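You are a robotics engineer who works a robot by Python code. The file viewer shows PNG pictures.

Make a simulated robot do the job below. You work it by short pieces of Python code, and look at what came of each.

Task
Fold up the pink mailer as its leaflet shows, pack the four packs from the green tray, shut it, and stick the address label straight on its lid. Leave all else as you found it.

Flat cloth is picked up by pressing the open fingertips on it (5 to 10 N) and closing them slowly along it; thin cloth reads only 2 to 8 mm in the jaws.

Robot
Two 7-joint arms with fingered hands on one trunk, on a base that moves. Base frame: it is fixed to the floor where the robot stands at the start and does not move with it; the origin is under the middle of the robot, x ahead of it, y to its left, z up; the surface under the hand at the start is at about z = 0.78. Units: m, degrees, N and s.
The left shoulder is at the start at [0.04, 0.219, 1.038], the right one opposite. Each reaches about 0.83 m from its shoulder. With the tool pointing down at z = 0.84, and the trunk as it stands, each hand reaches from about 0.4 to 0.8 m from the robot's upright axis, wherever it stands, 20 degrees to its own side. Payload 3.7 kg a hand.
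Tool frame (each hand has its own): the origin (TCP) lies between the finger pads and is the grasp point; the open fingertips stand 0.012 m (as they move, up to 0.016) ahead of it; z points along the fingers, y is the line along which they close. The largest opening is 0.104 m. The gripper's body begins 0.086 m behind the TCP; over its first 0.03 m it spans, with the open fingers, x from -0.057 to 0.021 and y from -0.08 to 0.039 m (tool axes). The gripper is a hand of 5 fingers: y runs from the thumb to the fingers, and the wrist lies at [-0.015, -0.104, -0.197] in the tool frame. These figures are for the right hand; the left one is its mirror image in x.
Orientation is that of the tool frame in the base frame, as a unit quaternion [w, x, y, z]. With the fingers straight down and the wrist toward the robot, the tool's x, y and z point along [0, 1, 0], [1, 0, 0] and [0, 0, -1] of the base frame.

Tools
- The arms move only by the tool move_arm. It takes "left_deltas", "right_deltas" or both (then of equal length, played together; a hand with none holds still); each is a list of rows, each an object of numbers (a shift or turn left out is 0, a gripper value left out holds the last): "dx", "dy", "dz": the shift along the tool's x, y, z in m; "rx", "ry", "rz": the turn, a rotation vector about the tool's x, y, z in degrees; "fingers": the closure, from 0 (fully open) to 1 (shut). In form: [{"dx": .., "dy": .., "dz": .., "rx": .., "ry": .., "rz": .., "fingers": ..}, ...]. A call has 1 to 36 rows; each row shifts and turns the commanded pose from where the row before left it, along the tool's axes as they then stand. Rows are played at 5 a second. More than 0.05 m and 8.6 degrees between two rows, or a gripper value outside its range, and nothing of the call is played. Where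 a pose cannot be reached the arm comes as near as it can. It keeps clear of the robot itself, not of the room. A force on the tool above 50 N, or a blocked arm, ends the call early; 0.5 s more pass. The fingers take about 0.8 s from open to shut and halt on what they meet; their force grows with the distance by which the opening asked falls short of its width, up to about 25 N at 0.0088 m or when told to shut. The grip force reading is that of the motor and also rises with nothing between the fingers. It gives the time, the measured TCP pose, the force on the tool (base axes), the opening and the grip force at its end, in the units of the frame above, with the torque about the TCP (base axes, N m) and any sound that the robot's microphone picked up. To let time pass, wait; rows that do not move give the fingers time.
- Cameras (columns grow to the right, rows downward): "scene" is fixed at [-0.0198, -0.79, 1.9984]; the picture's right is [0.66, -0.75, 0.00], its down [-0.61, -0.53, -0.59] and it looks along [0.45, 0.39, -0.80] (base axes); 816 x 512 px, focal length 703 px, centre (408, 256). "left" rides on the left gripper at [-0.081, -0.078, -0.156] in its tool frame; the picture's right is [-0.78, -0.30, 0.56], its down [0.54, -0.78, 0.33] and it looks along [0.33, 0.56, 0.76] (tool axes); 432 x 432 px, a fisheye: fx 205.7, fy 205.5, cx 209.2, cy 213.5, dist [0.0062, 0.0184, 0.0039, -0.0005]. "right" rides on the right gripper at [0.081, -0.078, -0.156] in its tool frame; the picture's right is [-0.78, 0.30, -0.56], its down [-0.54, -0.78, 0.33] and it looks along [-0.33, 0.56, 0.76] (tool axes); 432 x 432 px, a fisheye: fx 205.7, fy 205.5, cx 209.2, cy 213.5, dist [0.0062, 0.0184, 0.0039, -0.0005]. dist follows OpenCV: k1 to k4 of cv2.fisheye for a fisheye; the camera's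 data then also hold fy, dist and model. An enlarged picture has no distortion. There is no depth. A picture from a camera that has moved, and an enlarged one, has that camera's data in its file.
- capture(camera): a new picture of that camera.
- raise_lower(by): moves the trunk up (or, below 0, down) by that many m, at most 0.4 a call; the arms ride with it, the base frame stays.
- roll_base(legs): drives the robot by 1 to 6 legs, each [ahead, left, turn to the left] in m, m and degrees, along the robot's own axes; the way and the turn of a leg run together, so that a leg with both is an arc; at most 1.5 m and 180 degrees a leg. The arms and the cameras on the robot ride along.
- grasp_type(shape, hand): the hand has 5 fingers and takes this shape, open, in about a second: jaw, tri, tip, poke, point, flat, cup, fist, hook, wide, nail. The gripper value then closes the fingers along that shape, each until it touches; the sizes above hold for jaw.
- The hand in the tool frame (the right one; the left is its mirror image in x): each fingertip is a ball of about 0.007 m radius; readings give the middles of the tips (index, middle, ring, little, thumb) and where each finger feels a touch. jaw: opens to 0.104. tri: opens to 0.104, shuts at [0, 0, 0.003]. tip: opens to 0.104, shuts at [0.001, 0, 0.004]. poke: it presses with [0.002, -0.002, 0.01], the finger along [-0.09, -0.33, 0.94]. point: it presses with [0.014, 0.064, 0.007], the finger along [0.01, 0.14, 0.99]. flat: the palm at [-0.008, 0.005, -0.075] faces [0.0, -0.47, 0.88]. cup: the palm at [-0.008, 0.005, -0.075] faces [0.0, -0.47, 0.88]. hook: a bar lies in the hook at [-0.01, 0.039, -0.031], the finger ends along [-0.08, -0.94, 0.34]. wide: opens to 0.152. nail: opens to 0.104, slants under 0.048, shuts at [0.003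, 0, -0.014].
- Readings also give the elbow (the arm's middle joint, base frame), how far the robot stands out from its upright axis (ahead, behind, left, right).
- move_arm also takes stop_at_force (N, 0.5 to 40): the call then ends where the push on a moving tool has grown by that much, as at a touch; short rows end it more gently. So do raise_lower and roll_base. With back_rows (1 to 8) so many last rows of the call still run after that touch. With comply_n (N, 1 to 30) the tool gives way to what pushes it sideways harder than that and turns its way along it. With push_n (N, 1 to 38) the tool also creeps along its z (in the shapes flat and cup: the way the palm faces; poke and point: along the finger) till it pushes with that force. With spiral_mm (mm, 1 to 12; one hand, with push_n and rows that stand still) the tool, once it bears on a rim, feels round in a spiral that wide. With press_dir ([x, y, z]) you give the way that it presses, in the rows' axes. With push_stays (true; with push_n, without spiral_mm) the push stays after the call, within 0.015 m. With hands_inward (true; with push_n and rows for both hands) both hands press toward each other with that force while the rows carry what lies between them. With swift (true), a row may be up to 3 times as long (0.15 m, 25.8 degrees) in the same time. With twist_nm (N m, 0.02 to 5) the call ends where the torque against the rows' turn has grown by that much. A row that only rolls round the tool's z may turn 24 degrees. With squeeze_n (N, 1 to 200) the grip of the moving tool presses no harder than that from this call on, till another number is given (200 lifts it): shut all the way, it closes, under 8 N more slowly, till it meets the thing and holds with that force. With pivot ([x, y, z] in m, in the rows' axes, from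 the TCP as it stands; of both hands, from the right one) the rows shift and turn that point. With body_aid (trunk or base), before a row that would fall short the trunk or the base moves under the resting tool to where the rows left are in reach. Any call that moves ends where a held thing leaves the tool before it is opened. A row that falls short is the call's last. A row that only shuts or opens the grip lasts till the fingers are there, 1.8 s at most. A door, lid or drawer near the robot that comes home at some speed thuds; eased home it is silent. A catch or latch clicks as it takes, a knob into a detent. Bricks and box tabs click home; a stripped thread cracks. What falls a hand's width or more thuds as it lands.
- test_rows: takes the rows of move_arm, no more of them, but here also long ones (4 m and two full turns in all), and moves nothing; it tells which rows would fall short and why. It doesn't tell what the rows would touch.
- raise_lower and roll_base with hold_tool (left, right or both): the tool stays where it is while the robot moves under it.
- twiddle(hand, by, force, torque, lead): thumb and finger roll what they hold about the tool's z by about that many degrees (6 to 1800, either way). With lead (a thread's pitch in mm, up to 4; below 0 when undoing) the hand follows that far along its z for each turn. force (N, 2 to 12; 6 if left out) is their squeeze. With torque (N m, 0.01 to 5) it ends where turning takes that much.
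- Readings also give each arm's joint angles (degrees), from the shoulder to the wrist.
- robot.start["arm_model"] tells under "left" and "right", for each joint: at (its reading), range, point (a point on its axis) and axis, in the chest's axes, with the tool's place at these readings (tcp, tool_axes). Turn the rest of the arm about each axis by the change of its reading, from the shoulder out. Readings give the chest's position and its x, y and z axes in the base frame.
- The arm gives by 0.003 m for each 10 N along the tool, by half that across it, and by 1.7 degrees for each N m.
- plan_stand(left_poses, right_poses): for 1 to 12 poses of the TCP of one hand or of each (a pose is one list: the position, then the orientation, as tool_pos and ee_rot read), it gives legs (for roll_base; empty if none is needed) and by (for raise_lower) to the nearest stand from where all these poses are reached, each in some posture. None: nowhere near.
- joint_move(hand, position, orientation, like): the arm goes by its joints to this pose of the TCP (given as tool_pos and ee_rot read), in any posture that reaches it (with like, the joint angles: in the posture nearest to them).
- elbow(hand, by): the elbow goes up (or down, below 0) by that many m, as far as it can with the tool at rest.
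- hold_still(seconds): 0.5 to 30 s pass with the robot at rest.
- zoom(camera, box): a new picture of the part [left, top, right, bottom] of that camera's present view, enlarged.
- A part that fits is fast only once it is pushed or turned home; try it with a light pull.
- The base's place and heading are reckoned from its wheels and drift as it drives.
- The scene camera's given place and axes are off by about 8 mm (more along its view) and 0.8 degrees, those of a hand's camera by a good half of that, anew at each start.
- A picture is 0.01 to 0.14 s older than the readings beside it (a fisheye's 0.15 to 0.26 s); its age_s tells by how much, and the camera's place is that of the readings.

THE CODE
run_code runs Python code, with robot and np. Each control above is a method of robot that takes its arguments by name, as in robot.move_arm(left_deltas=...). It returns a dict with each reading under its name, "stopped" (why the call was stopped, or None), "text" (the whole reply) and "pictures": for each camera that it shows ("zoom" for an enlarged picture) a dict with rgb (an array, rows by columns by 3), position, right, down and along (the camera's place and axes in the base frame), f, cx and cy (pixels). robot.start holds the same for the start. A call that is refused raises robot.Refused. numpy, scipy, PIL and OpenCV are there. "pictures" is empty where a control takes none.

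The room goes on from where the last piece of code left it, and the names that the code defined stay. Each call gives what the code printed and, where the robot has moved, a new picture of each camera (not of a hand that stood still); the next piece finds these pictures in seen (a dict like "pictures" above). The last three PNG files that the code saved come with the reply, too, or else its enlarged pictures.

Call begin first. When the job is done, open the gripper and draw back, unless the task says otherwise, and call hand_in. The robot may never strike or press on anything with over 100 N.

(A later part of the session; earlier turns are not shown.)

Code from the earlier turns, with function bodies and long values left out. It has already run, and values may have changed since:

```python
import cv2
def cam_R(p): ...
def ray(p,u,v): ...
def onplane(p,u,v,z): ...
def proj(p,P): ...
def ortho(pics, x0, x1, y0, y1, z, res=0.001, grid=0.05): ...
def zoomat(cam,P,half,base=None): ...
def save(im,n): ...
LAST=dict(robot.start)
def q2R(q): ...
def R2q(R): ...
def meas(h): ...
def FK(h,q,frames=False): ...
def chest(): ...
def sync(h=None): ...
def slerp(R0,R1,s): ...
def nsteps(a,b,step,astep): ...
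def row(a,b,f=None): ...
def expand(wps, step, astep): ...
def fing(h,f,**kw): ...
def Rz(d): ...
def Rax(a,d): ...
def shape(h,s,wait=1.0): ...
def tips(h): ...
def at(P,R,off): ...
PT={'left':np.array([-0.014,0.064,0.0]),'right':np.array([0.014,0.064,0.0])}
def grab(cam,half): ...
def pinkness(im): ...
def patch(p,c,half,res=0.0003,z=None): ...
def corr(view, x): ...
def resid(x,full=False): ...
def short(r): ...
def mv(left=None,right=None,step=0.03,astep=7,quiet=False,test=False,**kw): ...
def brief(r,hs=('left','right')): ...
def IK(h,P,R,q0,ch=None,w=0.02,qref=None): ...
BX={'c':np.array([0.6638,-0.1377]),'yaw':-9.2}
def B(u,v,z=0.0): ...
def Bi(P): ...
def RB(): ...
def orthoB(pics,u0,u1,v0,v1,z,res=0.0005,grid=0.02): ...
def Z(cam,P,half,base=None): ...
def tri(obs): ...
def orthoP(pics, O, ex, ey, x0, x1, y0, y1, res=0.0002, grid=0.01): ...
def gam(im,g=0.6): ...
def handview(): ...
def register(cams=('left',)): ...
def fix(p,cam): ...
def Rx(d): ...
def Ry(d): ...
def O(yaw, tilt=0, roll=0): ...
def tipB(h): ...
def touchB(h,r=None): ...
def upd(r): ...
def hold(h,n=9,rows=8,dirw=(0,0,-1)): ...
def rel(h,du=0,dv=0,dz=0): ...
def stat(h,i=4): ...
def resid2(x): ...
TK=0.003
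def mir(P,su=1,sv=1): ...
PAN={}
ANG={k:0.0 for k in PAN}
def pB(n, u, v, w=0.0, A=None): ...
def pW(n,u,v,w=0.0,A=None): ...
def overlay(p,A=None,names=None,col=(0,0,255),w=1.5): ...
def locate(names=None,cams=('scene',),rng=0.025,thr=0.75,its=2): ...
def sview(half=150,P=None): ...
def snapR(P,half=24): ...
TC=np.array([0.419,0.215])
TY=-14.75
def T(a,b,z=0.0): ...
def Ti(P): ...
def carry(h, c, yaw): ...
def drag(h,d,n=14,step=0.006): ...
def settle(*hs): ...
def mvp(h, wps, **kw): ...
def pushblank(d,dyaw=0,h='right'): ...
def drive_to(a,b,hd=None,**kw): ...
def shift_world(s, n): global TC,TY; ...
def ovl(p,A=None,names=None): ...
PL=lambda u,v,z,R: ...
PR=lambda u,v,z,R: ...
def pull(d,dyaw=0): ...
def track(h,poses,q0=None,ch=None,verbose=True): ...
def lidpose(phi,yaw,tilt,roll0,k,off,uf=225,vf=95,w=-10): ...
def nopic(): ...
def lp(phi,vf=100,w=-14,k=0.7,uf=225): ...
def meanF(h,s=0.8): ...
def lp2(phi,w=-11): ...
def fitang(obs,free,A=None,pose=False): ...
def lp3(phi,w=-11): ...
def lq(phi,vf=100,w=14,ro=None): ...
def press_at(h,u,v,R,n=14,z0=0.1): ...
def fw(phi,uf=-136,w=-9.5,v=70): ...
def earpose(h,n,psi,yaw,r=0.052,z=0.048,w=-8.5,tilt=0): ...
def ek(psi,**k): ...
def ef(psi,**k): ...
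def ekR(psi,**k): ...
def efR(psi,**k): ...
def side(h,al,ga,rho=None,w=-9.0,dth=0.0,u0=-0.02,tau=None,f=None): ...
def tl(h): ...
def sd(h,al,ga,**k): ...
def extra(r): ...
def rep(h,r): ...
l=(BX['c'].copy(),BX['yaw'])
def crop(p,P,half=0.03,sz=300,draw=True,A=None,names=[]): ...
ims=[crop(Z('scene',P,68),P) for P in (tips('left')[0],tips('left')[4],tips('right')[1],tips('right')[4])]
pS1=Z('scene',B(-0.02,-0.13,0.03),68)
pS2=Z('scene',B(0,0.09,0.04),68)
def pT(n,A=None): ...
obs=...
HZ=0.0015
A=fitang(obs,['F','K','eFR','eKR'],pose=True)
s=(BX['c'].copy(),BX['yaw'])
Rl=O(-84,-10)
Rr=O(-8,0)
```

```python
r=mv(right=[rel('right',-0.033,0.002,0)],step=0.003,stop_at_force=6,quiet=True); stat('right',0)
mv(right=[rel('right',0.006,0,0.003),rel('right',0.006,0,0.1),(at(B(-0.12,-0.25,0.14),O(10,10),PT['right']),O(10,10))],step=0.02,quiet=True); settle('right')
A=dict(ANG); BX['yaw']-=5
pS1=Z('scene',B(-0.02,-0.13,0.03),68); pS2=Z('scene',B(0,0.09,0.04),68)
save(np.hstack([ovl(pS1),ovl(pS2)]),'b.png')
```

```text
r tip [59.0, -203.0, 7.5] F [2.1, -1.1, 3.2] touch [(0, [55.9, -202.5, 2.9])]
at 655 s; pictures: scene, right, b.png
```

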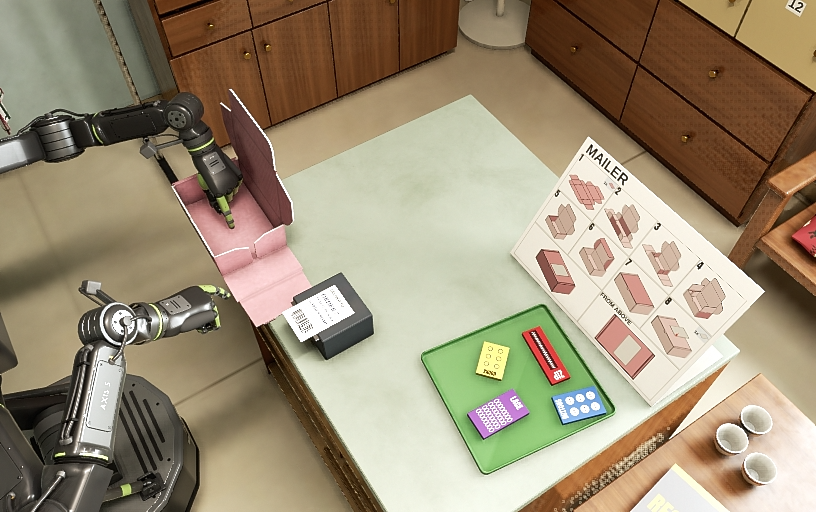

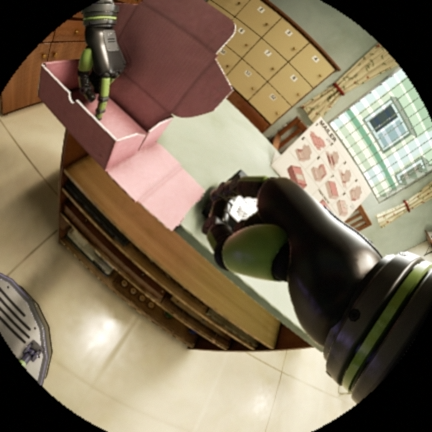

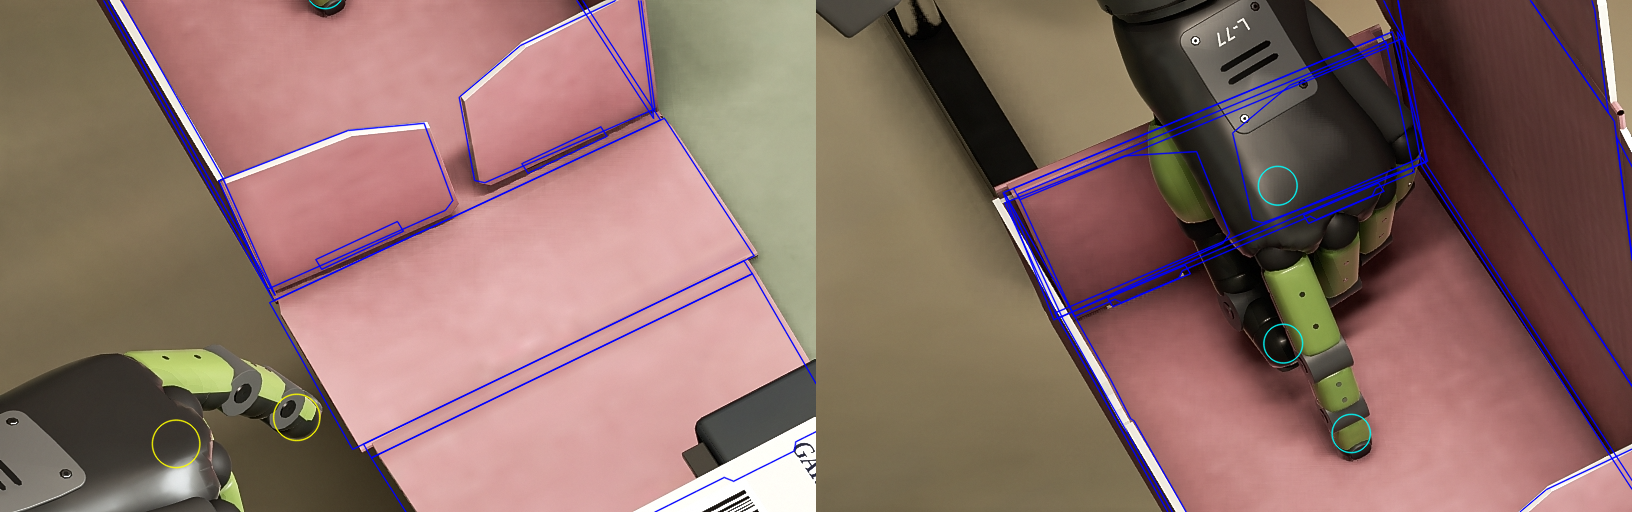

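```python
obs=[(pS1,'SR',76,-186.5,1.5,757,254),(pS1,'SR',-76,-186.5,1.5,361,448),(pS1,'F',-146,-112.5,0,220,180),(pS1,'eFR',-127.5,-182.5,0,427,125),(pS1,'eKR',127.5,-182.5,0,463,97),(pS1,'eKR',140.5,-158,0,522,45),(pS2,'F',-146,112.5,0,180,201),(pS2,'base',-54,107,1.5,293,306)]
A=fitang(obs,['F','K','eFR','eKR'],pose=True); ANG.update(A); print(Ti(BX['c']),BX['yaw']-TY,Ti(B(-0.07,-0.24)))
hold('left',15)
shape('right','flat',1.5); FR=np.array(LAST['right_fingertips']); print(FR)
ue=-0.07-Ti(B(-0.07,-0.24))[0]; print('table edge u',ue)
def fr(al,ga=None,w=-9.5,u=None,rho=None):
    A=dict(ANG); ga=min(al*0.4,18) if ga is None else ga; A['SR']=al; A['rR']=A['IR']=ga/2
    rho=np.interp(al,[0,60],[25,45]) if rho is None else rho
    u=np.interp(al,[8,25],[(ue-0.0245)*1000,-50]) if u is None else u
    R=O(4,32); return (at(pW('IR',u,-(193+rho),w,A),R,FR[0]),R)
pre=[fr(0,u=-105,w=70),fr(0,u=-100,w=-20),fr(0,w=-20)]
track('right',pre+[fr(a) for a in (30,60,90)])
mv(right=pre+[fr(a) for a in range(0,91,10)],test=True); nopic()
```

```text
{'F': np.float64(87.4), 'K': np.float64(86.5), 'eFR': np.float64(86.8), 'eKR': np.float64(89.8)} res [0.1, -1.0, -0.8, 0.2, 0.2, 0.2, 0.0, -0.0, -0.4, 0.0, 0.4, 0.1, -0.3, -0.4, 0.8, 1.0] (array([0.4455, 0.1367]), np.float64(-14.96))
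[0.04380807 0.06376614] -0.5649423327051206 [-0.02855491  0.30306427]
t=656.7 stop=
 l p=[0.4597, 0.1946, 0.7981] err=[0.0, 0.0, 0.0] 0.0d F=[-0.5, 5.2, 15.4] gap=0.0001 grip=0.0 q=[65, 22, -52, 70, 78, -85, -43]
  left_mean force: [-0.25, 3.85, 12.26]
  left_still pressing with: 15
  left_touch: [[-0.0125, 0.0677, 0.0052], None, None, None, None]
  right_mean force: [0.11, 0.11, -0.22]
[[ 0.0118  0.0963 -0.0235]
 [-0.0109  0.1064 -0.0205]
 [-0.0321  0.0978 -0.0235]
 [-0.0543  0.0756 -0.0357]
 [ 0.0379  0.0572 -0.0471]]
table edge u -0.041445086033766204
[ 13  64 -57 141 -27 -65  84] err 20 mm 1 d elbow [-0.47 -0.53  0.12] wrist [-0.35 -0.27  0.09]
[ -9  51 -41 130 -38 -52  79] err 0 mm 0 d elbow [-0.54 -0.49  0.06] wrist [-0.36 -0.26  0.02]
[ -8  45 -34 126 -30 -47  69] err 0 mm 0 d elbow [-0.53 -0.47  0.04] wrist [-0.33 -0.26  0.02]
[ -1  45 -29 135 -14 -58  56] err 0 mm 0 d elbow [-0.5  -0.47  0.04] wrist [-0.31 -0.26  0.1 ]
[  8  34 -31 141 -10 -73  44] err 0 mm 0 d elbow [-0.46 -0.42  0.01] wrist [-0.31 -0.22  0.15]
[ 12  18 -38 139 -19 -81  36] err 0 mm 0 d elbow [-0.44 -0.34 -0.02] wrist [-0.31 -0.15  0.17]
right hand would fall short: row 1, 2, 3, 4, 5, 6, 8 (row 1: joint 4 at its end (1 is at the shoulder); short by 0.007 m and 1.0 degrees; another posture of the arm reaches the last pose; with body_aid the robot looks for a place from which the rows are in reach)
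right fingertips at the last pose, as now bent (base frame): [[0.369, 0.044, 0.903], [0.375, 0.02, 0.905], [0.362, 0.001, 0.905], [0.332, -0.017, 0.903], [0.329, 0.078, 0.902]]
at 659 s; pictures: scene, right, left
```

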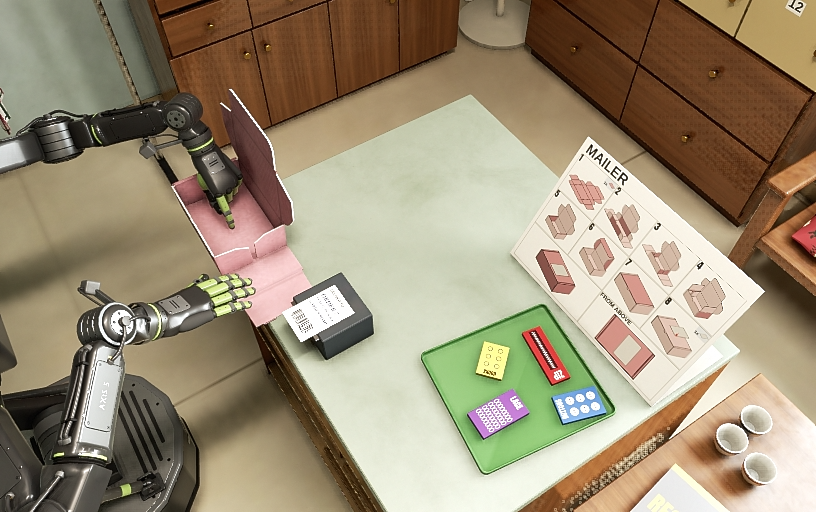

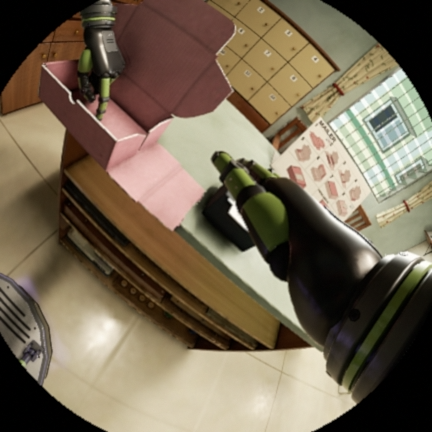

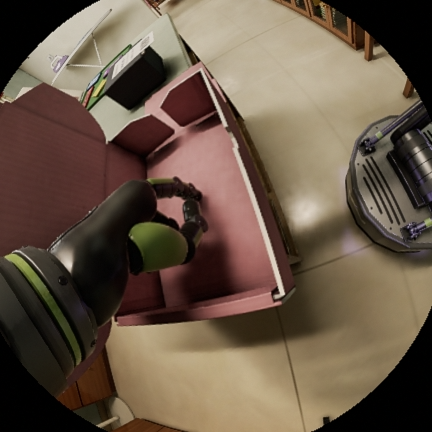

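```python
r=upd(robot.raise_lower(by=0.06,hold_tool='both')); sync(); brief(r)
if 'left_still pressing with' not in r: hold('left',15)
def fr(al,ga=None,w=-9.5,u=None,rho=None):
    A=dict(ANG); ga=min(al*0.4,18) if ga is None else ga; A['SR']=al; A['rR']=A['IR']=ga/2
    rho=np.interp(al,[0,60],[22,45]) if rho is None else rho
    u=np.interp(al,[8,25],[(ue-0.0285)*1000,-50]) if u is None else u
    R=O(15,32); return (at(pW('IR',u,-(193+rho),w,A),R,FR[0]),R)
pre=[fr(0,u=-105,w=50),fr(0,u=-103,w=-20),fr(0,w=-20)]
mv(right=pre+[fr(a) for a in range(0,91,10)],test=True); nopic()
```

```text
t=660.7 stop=
 l p=[0.4599, 0.1943, 0.7978] err=[0.0, 0.0, 0.0] 0.0d F=[-1.4, 5.7, 16.2] gap=0.0 grip=0.0 q=[60, 21, -53, 66, 76, -80, -47]
 r p=[0.2172, -0.1009, 0.9089] err=[0.0, 0.0, 0.0] 0.0d F=[-0.4, -0.3, -0.4] gap=0.0001 grip=0.2 q=[64, 83, -69, 140, 49, -57, 54]
  left_still pressing with: 15
  left_touch: [[-0.0123, 0.068, 0.0052], None, None, None, None]
every row is in reach
right fingertips at the last pose, as now bent (base frame): [[0.369, 0.044, 0.904], [0.38, 0.021, 0.906], [0.371, 0.0, 0.905], [0.345, -0.023, 0.904], [0.323, 0.073, 0.902]]
at 661 s; pictures: scene, left
```

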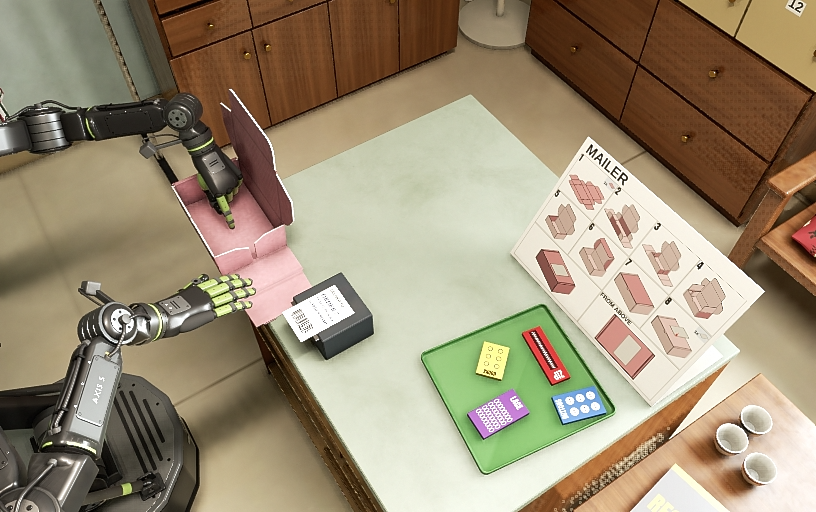

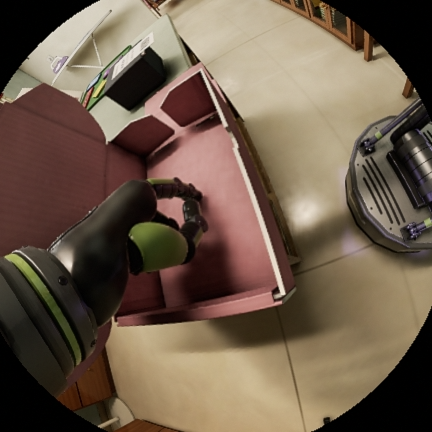

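```python
r=mvp('right',pre[:2],step=0.02); print(tipB('right')[:3],LAST['right_joint angles'])
r=mv(right=pre[2:],step=0.004,stop_at_force=3,quiet=True); print(tipB('right')[:3],tl('right'))
assert not r['bad']
ims=[Z('right',B(-0.06,-0.22,0),40)['rgb']]
for als in ((3,6,9),(15,20,25,30)):
    r=mv(right=[fr(a) for a in als],step=0.005,quiet=True); print(als[-1],meanF('right'),tl('right')); ims.append(Z('right',tips('right')[0],45)['rgb'])
A=dict(ANG); A.update(SR=30,rR=6,IR=6)
save(np.hstack(ims),'a.png'); save(ovl(Z('scene',B(-0.02,-0.15,0.04),85),A,['SR','rR','IR']),'b.png')
```

```text
[[-101.9 -215.5  -18.4]
 [ -86.2 -234.9  -15.6]
 [ -89.4 -257.6  -17.6]] [24.3, 63.0, -85.2, 116.0, -54.3, -49.0, 113.3]
[[ -69.5 -215.9  -18.3]
 [ -53.9 -235.3  -15.5]
 [ -57.  -258.   -17.4]] []
9 [ 0.1  -0.39 -0.61] [(0, [-68.4, -216.4, 11.5])]
30 [ 0.64 -1.02 -0.81] [(0, [-52.8, -212.0, 64.6])]
at 676 s; pictures: scene, right, a.png, b.png
```

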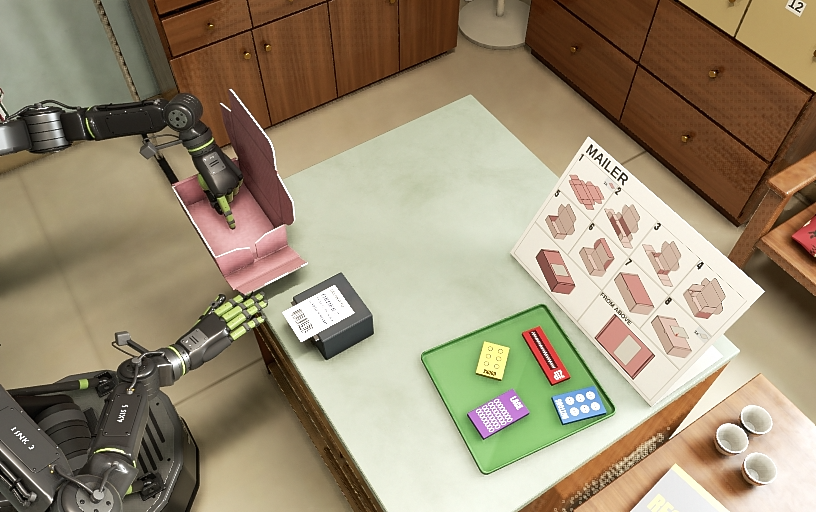

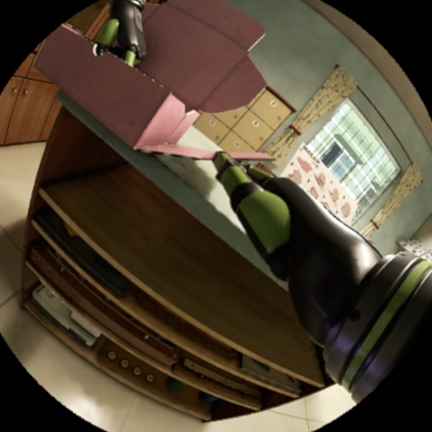

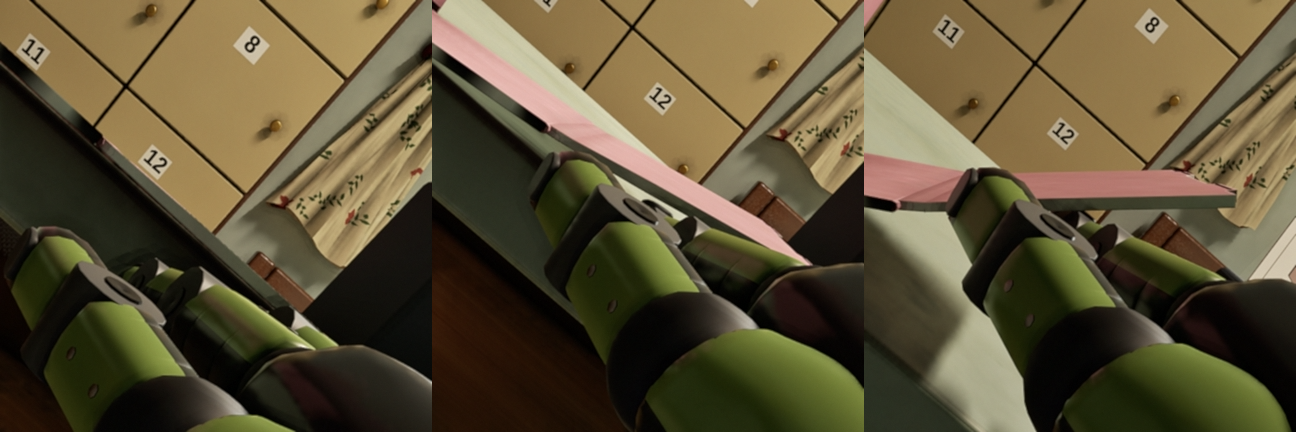

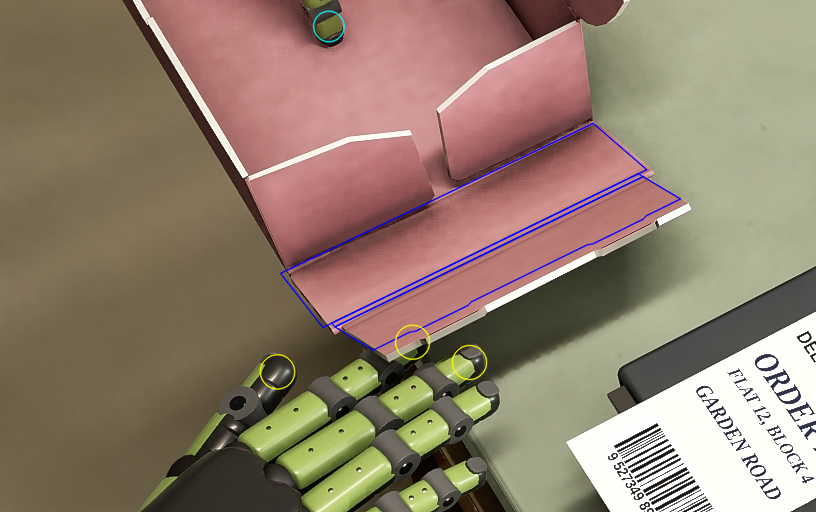

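```python
r=mv(right=[fr(a) for a in range(40,91,10)]+[fr(90,g) for g in (30,40,50,60)],step=0.007,quiet=True); print(meanF('right'),tl('right'))
assert not r['bad']
A=dict(ANG); A.update(SR=90,rR=30,IR=30); im1=ovl(Z('scene',B(-0.02,-0.12,0.06),75),A,['SR','rR','IR'])
r=mv(right=[fr(90,g) for g in (40,20)]+[fr(a,10) for a in (80,70,60,50,42)]+[fr(42,10,u=-100),fr(60,10,u=-110,rho=90,w=-30)],step=0.01,quiet=True)
A.update(SR=60,rR=8,IR=8); pS=Z('scene',B(-0.02,-0.12,0.06),75)
save(np.hstack([im1,ovl(pS,A,['SR','rR','IR'])]),'b.png')
```

```text
[ 0.27 -0.29  2.84] [(0, [-51.0, -75.7, 106.2])]
t=690.2 stop=
 r p=[0.2163, -0.053, 0.8473] err=[1.2, -0.7, -4.1] 0.3d F=[-0.4, 0.4, 0.7] gap=0.0001 grip=0.1 q=[37, 78, -80, 144, -26, -53, 94]
  left_still pressing with: 15
  left_touch: [[-0.0144, 0.0677, 0.0062], None, None, None, None]
  right hand out of reach, approached as far as the arm can: row 31 (row 31: joint 4 at its end (1 is at the shoulder); short by 0.003 m and 0.0 degrees)
at 690 s; pictures: scene, right, left, b.png
```

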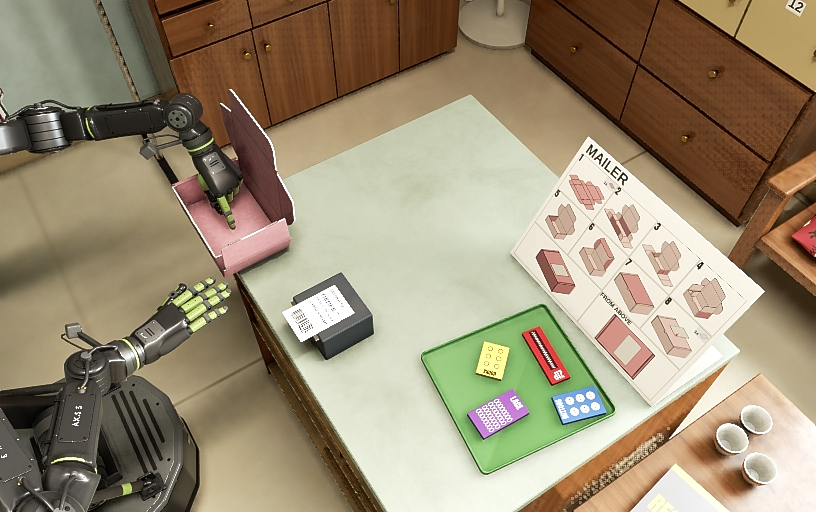

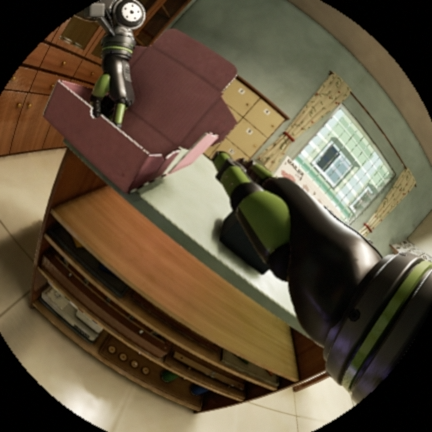

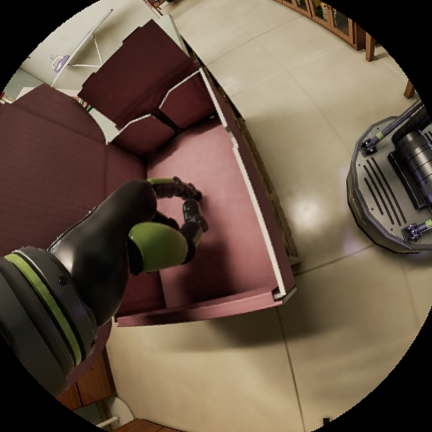

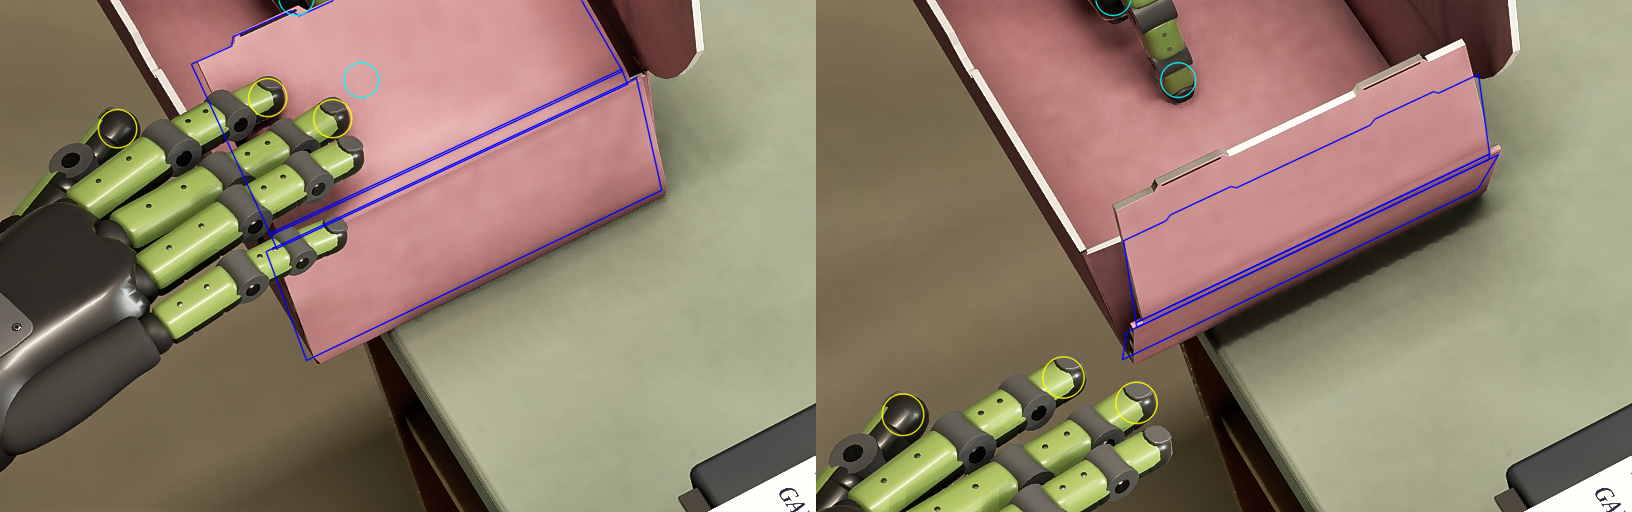

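```python
mv(right=[rel('right',0.01,-0.03,0.03),(at(B(-0.06,-0.22,0.16),O(55,20),FR[0]),O(55,20))],step=0.02,quiet=True)
shape('right','jaw',1.0); settle('right')
def sr(al,ga,**k):
    P,R,f=side('right',al,ga,**k)
    if ga<=50 and 'f' not in k: k['f']=0.28; k.setdefault('tau',float(np.interp(al+ga,[85,140],[21,27]))); P,R,f=side('right',al,ga,**k)
    return P,R,f
pre=[sr(62,26,w=-35,rho=75),sr(62,26,w=-30)]
P1=[sr(62,26),sr(70,25),sr(80,24),sr(90,24)]+[sr(90,g) for g in range(30,71,10)]
mv(right=pre+P1+[sr(90,g) for g in range(80,181,10)],test=True)
r=mvp('right',pre,step=0.02); assert not r['bad']
print(tipB('right')[[0,4]],np.round(Bi(LAST['right_elbow']),2))
ims=[]
r=mv(right=P1,step=0.006,quiet=True); rep('right',r); assert not r['bad']
ims.append(Z('right',B(-0.03,-0.11,0.06),60)['rgb'])
r=mv(right=[sr(90,g,dth=0.001) for g in range(80,111,10)],step=0.005,quiet=True); rep('right',r); assert not r['bad']
ims+= [Z('right',B(-0.03,-0.11,0.06),60)['rgb'],Z('left',B(0,-0.11,0.05),60)['rgb']]
save(np.hstack(ims),'a.png')
```

```text
every row is in reach
right fingertips at the last pose, as now bent (base frame): [[0.412, 0.091, 0.803], [0.429, 0.086, 0.802], [0.446, 0.084, 0.806], [0.458, 0.077, 0.825], [0.388, -0.024, 0.826]]
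[[ -18.7 -181.7  119.8]
 [ -17.7 -265.5   87.2]] [-0.29 -0.47  0.25]
[-0.   -0.92  1.08] [(1, [-6.7, -61.6, 96.7])] 0.0695 0.0 [[-20.9, -66.4, 104.1], [-4.1, -64.6, 104.0], [-15.4, -141.5, 66.7]] {}
[0.22 0.09 1.65] [(1, [-2.1, -56.7, 58.6])] 0.0535 0.1 [[-20.3, -58.7, 67.6], [-4.2, -59.2, 67.5], [-15.4, -125.1, 49.4]] {}
at 708 s; pictures: scene, right, a.png
```

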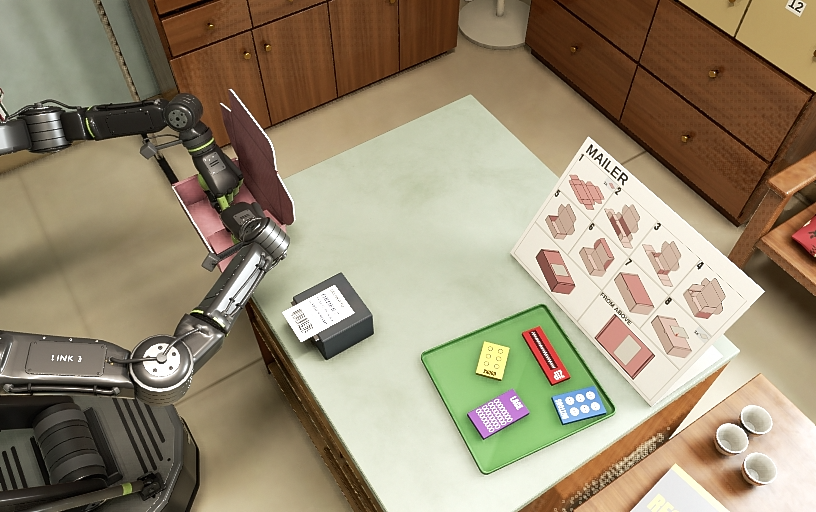

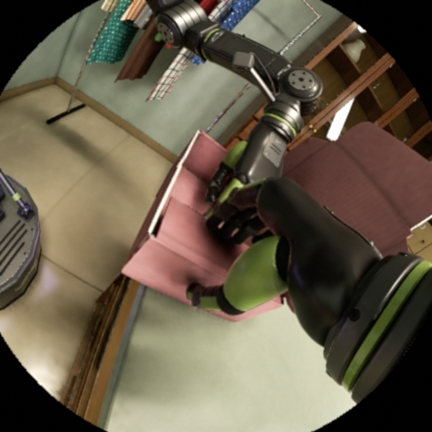

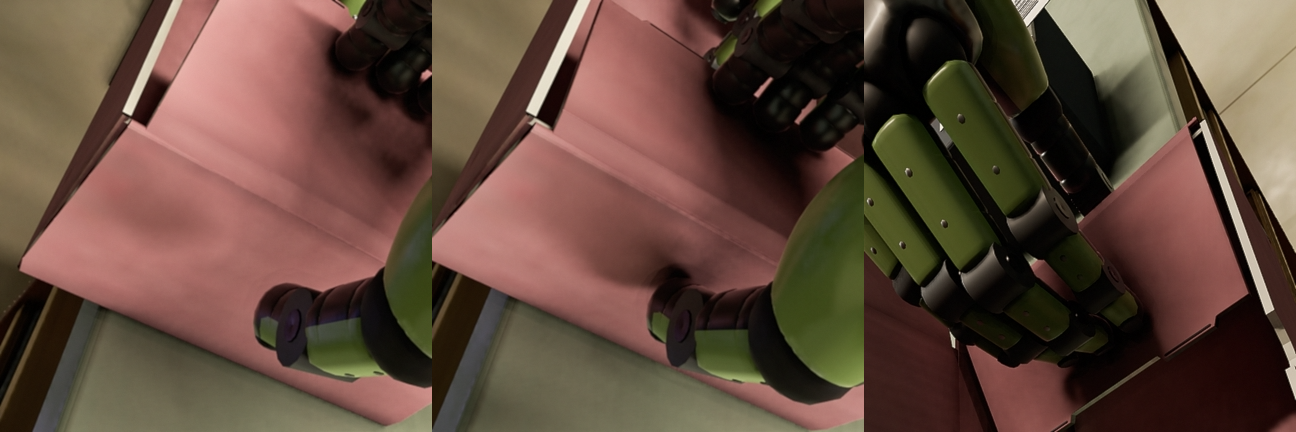

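```python
def up(x,dv=0,dz=0): return (x[0]+RB()@[0,dv,dz],x[1],x[2])
r=mv(right=[up(sr(90,g,dth=-0.001),0,np.interp(g,[120,160],[0,0.002])) for g in range(115,166,5)],step=0.004,quiet=True); rep('right',r); assert not r['bad']
ims=[Z('left',B(-0.02,-0.1,0.02),45)['rgb']]
r=mv(right=[up(sr(90,g,dth=-0.001),0,0.004) for g in (170,175,180)],step=0.002,quiet=True); rep('right',r); assert not r['bad']
r=mv(right=[rel('right',0,0,0.001)+(1.0,),(None,None),(None,None),(None,None)],step=0.001,quiet=True); rep('right',r)
ims+=[Z('left',B(-0.02,-0.1,0.02),45)['rgb'],Z('left',B(-0.04,-0.108,0.004),20)['rgb']]
save(gam(np.hstack(ims),0.7),'a.png')
```

```text
[-0.16 -4.13  5.16] [(0, [-20.4, -95.4, 35.4]), (1, [-3.2, -94.8, 36.1]), (4, [-14.7, -119.1, 43.1])] 0.0216 6.9 [[-20.8, -91.2, 38.1], [-3.2, -89.4, 38.6], [-14.4, -123.5, 43.2]] {}
[0.71 0.13 5.14] [(0, [-21.9, -96.8, 35.8]), (1, [-1.3, -96.7, 30.4]), (2, [11.0, -98.3, 38.8]), (4, [-15.7, -119.1, 43.7])] 0.019 24.5 [[-22.0, -93.8, 38.1], [-5.0, -91.4, 37.3], [-16.5, -123.9, 43.2]] {}
[ 0.77 -0.1   3.63] [(0, [-21.7, -99.2, 35.9]), (1, [-2.4, -96.0, 32.2]), (2, [11.1, -99.2, 39.3]), (4, [-15.9, -118.6, 43.5])] 0.0186 25.1 [[-22.0, -94.2, 38.1], [-5.0, -91.8, 37.3], [-16.5, -124.3, 43.2]] {}
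at 717 s; pictures: scene, right, a.png
```

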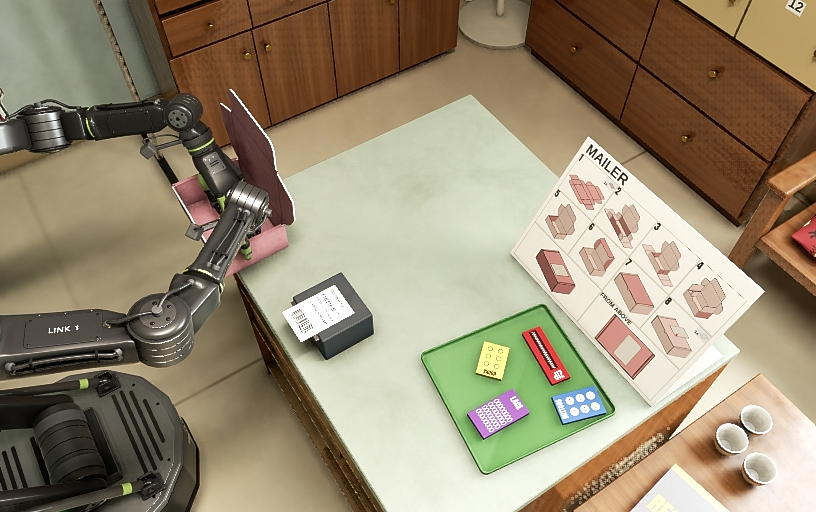

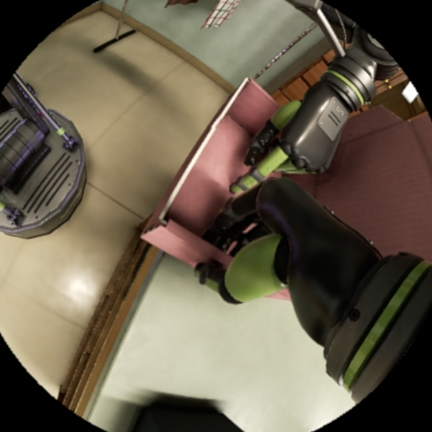

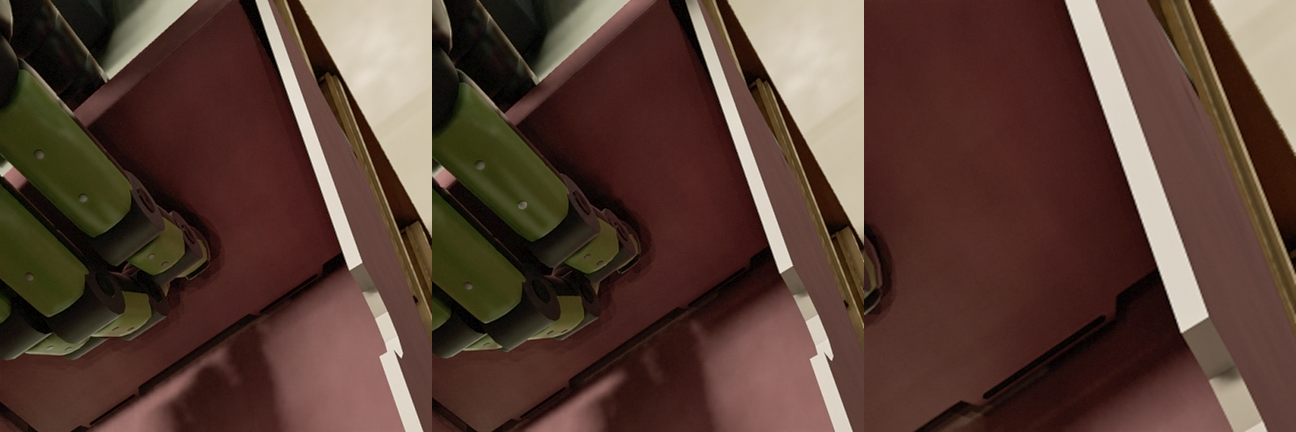

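```python
for k in range(5):
    r=mv(right=[rel('right',0,-0.0007,0.0015),(None,None),(None,None)],step=0.001,quiet=True); rep('right',r)
    if LAST['right_finger_gap']<0.0112 or LAST['right_mean force'][2]<-4: break
save(gam(np.hstack([Z('left',B(-0.02,-0.1,0.02),45)['rgb'],Z('left',B(-0.04,-0.108,0.004),20)['rgb']]),0.7),'a.png')
```

```text
[ 1.54 -3.22  0.38] [(0, [-21.7, -107.4, 38.7]), (1, [-4.3, -107.1, 38.5]), (2, [11.8, -107.4, 42.6]), (4, [-15.4, -118.1, 43.9])] 0.0123 24.4 [[-20.4, -103.3, 38.0], [-3.7, -103.0, 38.6], [-15.7, -121.3, 43.0]] {}
[ 1.02 -3.25  0.03] [(0, [-19.7, -107.8, 40.1]), (1, [-5.2, -107.6, 39.3]), (2, [11.5, -108.4, 43.4]), (4, [-16.2, -117.2, 42.5])] 0.0103 25.1 [[-21.0, -103.7, 39.4], [-4.6, -102.4, 38.4], [-15.6, -122.0, 43.1]] {}
at 723 s; pictures: scene, right, left, a.png
```

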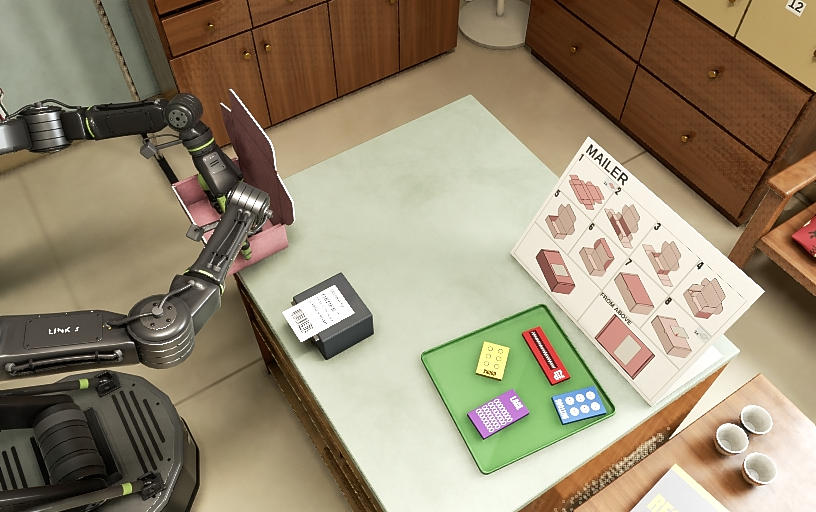

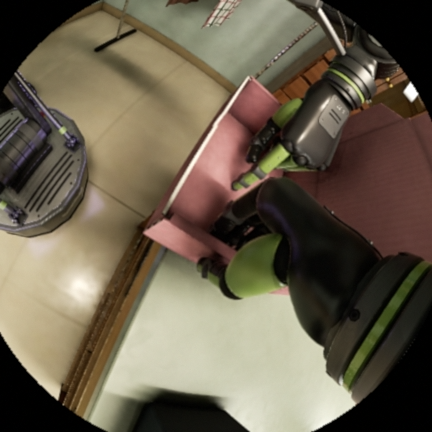

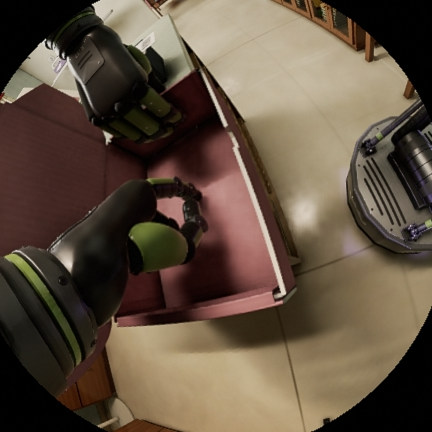

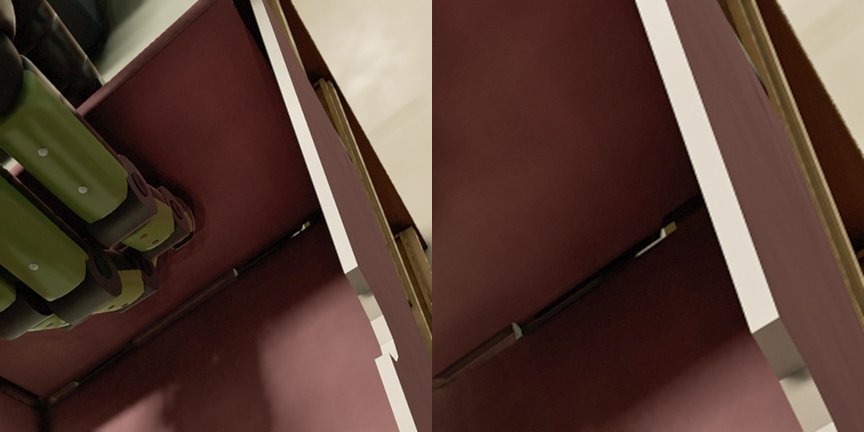

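```python
r=mv(right=[rel('right',0,-0.001,-0.006),(None,None),(None,None)],step=0.001,quiet=True); rep('right',r)
ims=[Z('left',B(-0.04,-0.108,0.004),20)['rgb']]
for sq in (16,10,6):
    r=mv(right=[(None,None,1.0)]*4,squeeze_n=sq,quiet=True); rep('right',r)
    if 'heard' in r: break
ims.append(Z('left',B(-0.04,-0.108,0.004),20)['rgb'])
save(gam(np.hstack(ims+[Z('left',B(-0.0,-0.1,0.02),45)['rgb']]),0.7),'a.png')
```

```text
[-1.68 -4.69  8.15] [(0, [-21.0, -107.5, 39.0]), (1, [-3.9, -107.6, 39.2]), (2, [10.8, -107.2, 43.7]), (4, [-15.1, -116.9, 43.6])] 0.0103 25.6 [[-20.9, -102.9, 39.6], [-5.3, -102.9, 40.4], [-15.5, -121.3, 43.1]] {}
[-0.21 -3.28  7.26] [(0, [-19.5, -107.9, 35.8]), (1, [-3.1, -108.1, 37.3]), (2, [12.6, -108.0, 41.6]), (4, [-14.1, -117.9, 41.4])] 0.0097 15.9 [[-20.1, -103.1, 36.5], [-3.6, -102.7, 38.0], [-14.3, -121.8, 40.8]] {}
[ 0.18 -1.95  5.37] [(0, [-19.4, -109.3, 37.6]), (1, [-2.5, -109.6, 38.3]), (2, [13.7, -107.7, 41.5]), (4, [-13.4, -118.2, 42.6])] 0.01 9.9 [[-19.9, -103.3, 38.2], [-2.3, -102.7, 37.7], [-13.8, -123.6, 43.2]] {'heard': 'click, click'}
at 730 s; pictures: scene, a.png
```

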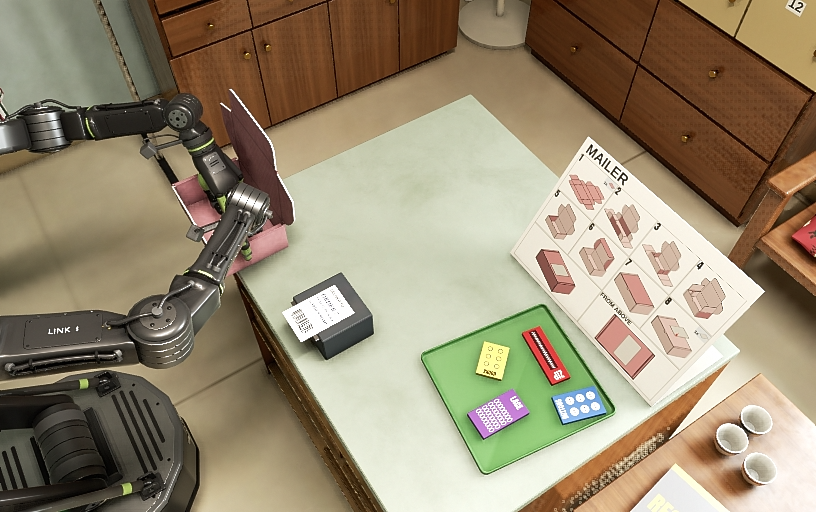

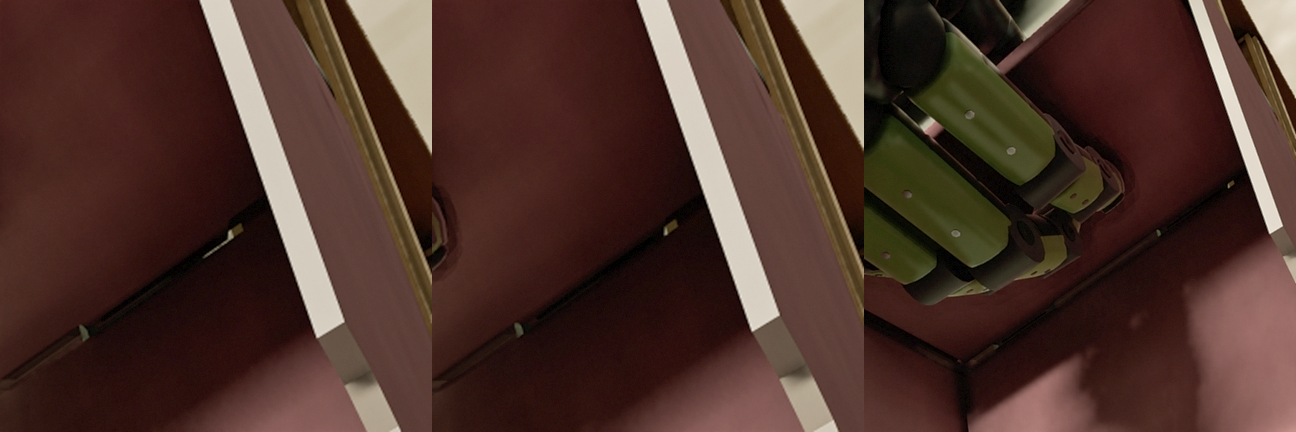

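```python
ANG.update(SR=90,rR=90,IR=90,eFR=90,eKR=90)
mv(left=[rel('left',0,0,0.03),rel('left',0,0.005,0.13),PL(-0.02,0.1,0.17,O(-90,-5))],step=0.02,quiet=True)
shape('left','jaw',0.8); fing('left',0.55)
Rl=O(-90,-8); G=B(-0.014,0.115,0.043)
r=mvp('left',[(G+[0,0,0.09],Rl)]); r=mv(left=[(G,Rl)],step=0.01,quiet=True); assert not r['bad']; rep('left',r)
r=mv(left=[(None,None,0.8),(None,None,1.0)]+[(None,None)]*3,squeeze_n=10,quiet=True); rep('left',r)
r=mv(left=[rel('left',0,0,0.016)],right=[rel('right',0,0,0.02)],step=0.004,quiet=True); rep('left',r); rep('right',r)
save(ovl(Z('scene',B(0,0,0.06),110)),'b.png')
```

```text
[ 0.2   0.01 -0.04] [] 0.047 0.1 [[-19.2, 84.6, 32.7], [-3.1, 84.1, 32.9], [-13.7, 144.0, 44.0]] {}
[-0.45 -2.17  0.09] [(0, [-20.7, 107.6, 36.2]), (1, [-2.7, 107.5, 35.5]), (2, [13.4, 107.9, 39.3]), (3, [28.4, 108.3, 51.4]), (4, [-14.2, 117.4, 40.0])] 0.008 9.8 [[-20.6, 102.5, 36.1], [-3.3, 102.6, 35.8], [-14.3, 123.8, 40.5]] {}
[-0.21 -1.18 -0.35] [(0, [-18.2, 106.8, 53.8]), (1, [-2.1, 107.3, 53.2]), (2, [15.2, 107.6, 57.2]), (3, [30.3, 108.0, 69.6]), (4, [-13.6, 117.3, 57.9])] 0.008 10.6 [[-19.3, 102.7, 53.7], [-2.2, 102.0, 53.5], [-13.2, 123.3, 58.2]] {}
[ 0.11  1.55 -0.15] [(0, [-21.0, -108.4, 52.9]), (1, [-3.5, -108.4, 52.2]), (3, [29.1, -107.7, 68.7]), (4, [-14.0, -117.1, 56.2])] 0.0059 9.8 [[-20.6, -103.5, 51.9], [-2.8, -102.7, 52.9], [-15.1, -122.6, 57.5]] {}
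at 750 s; pictures: scene, right, left, b.png
```

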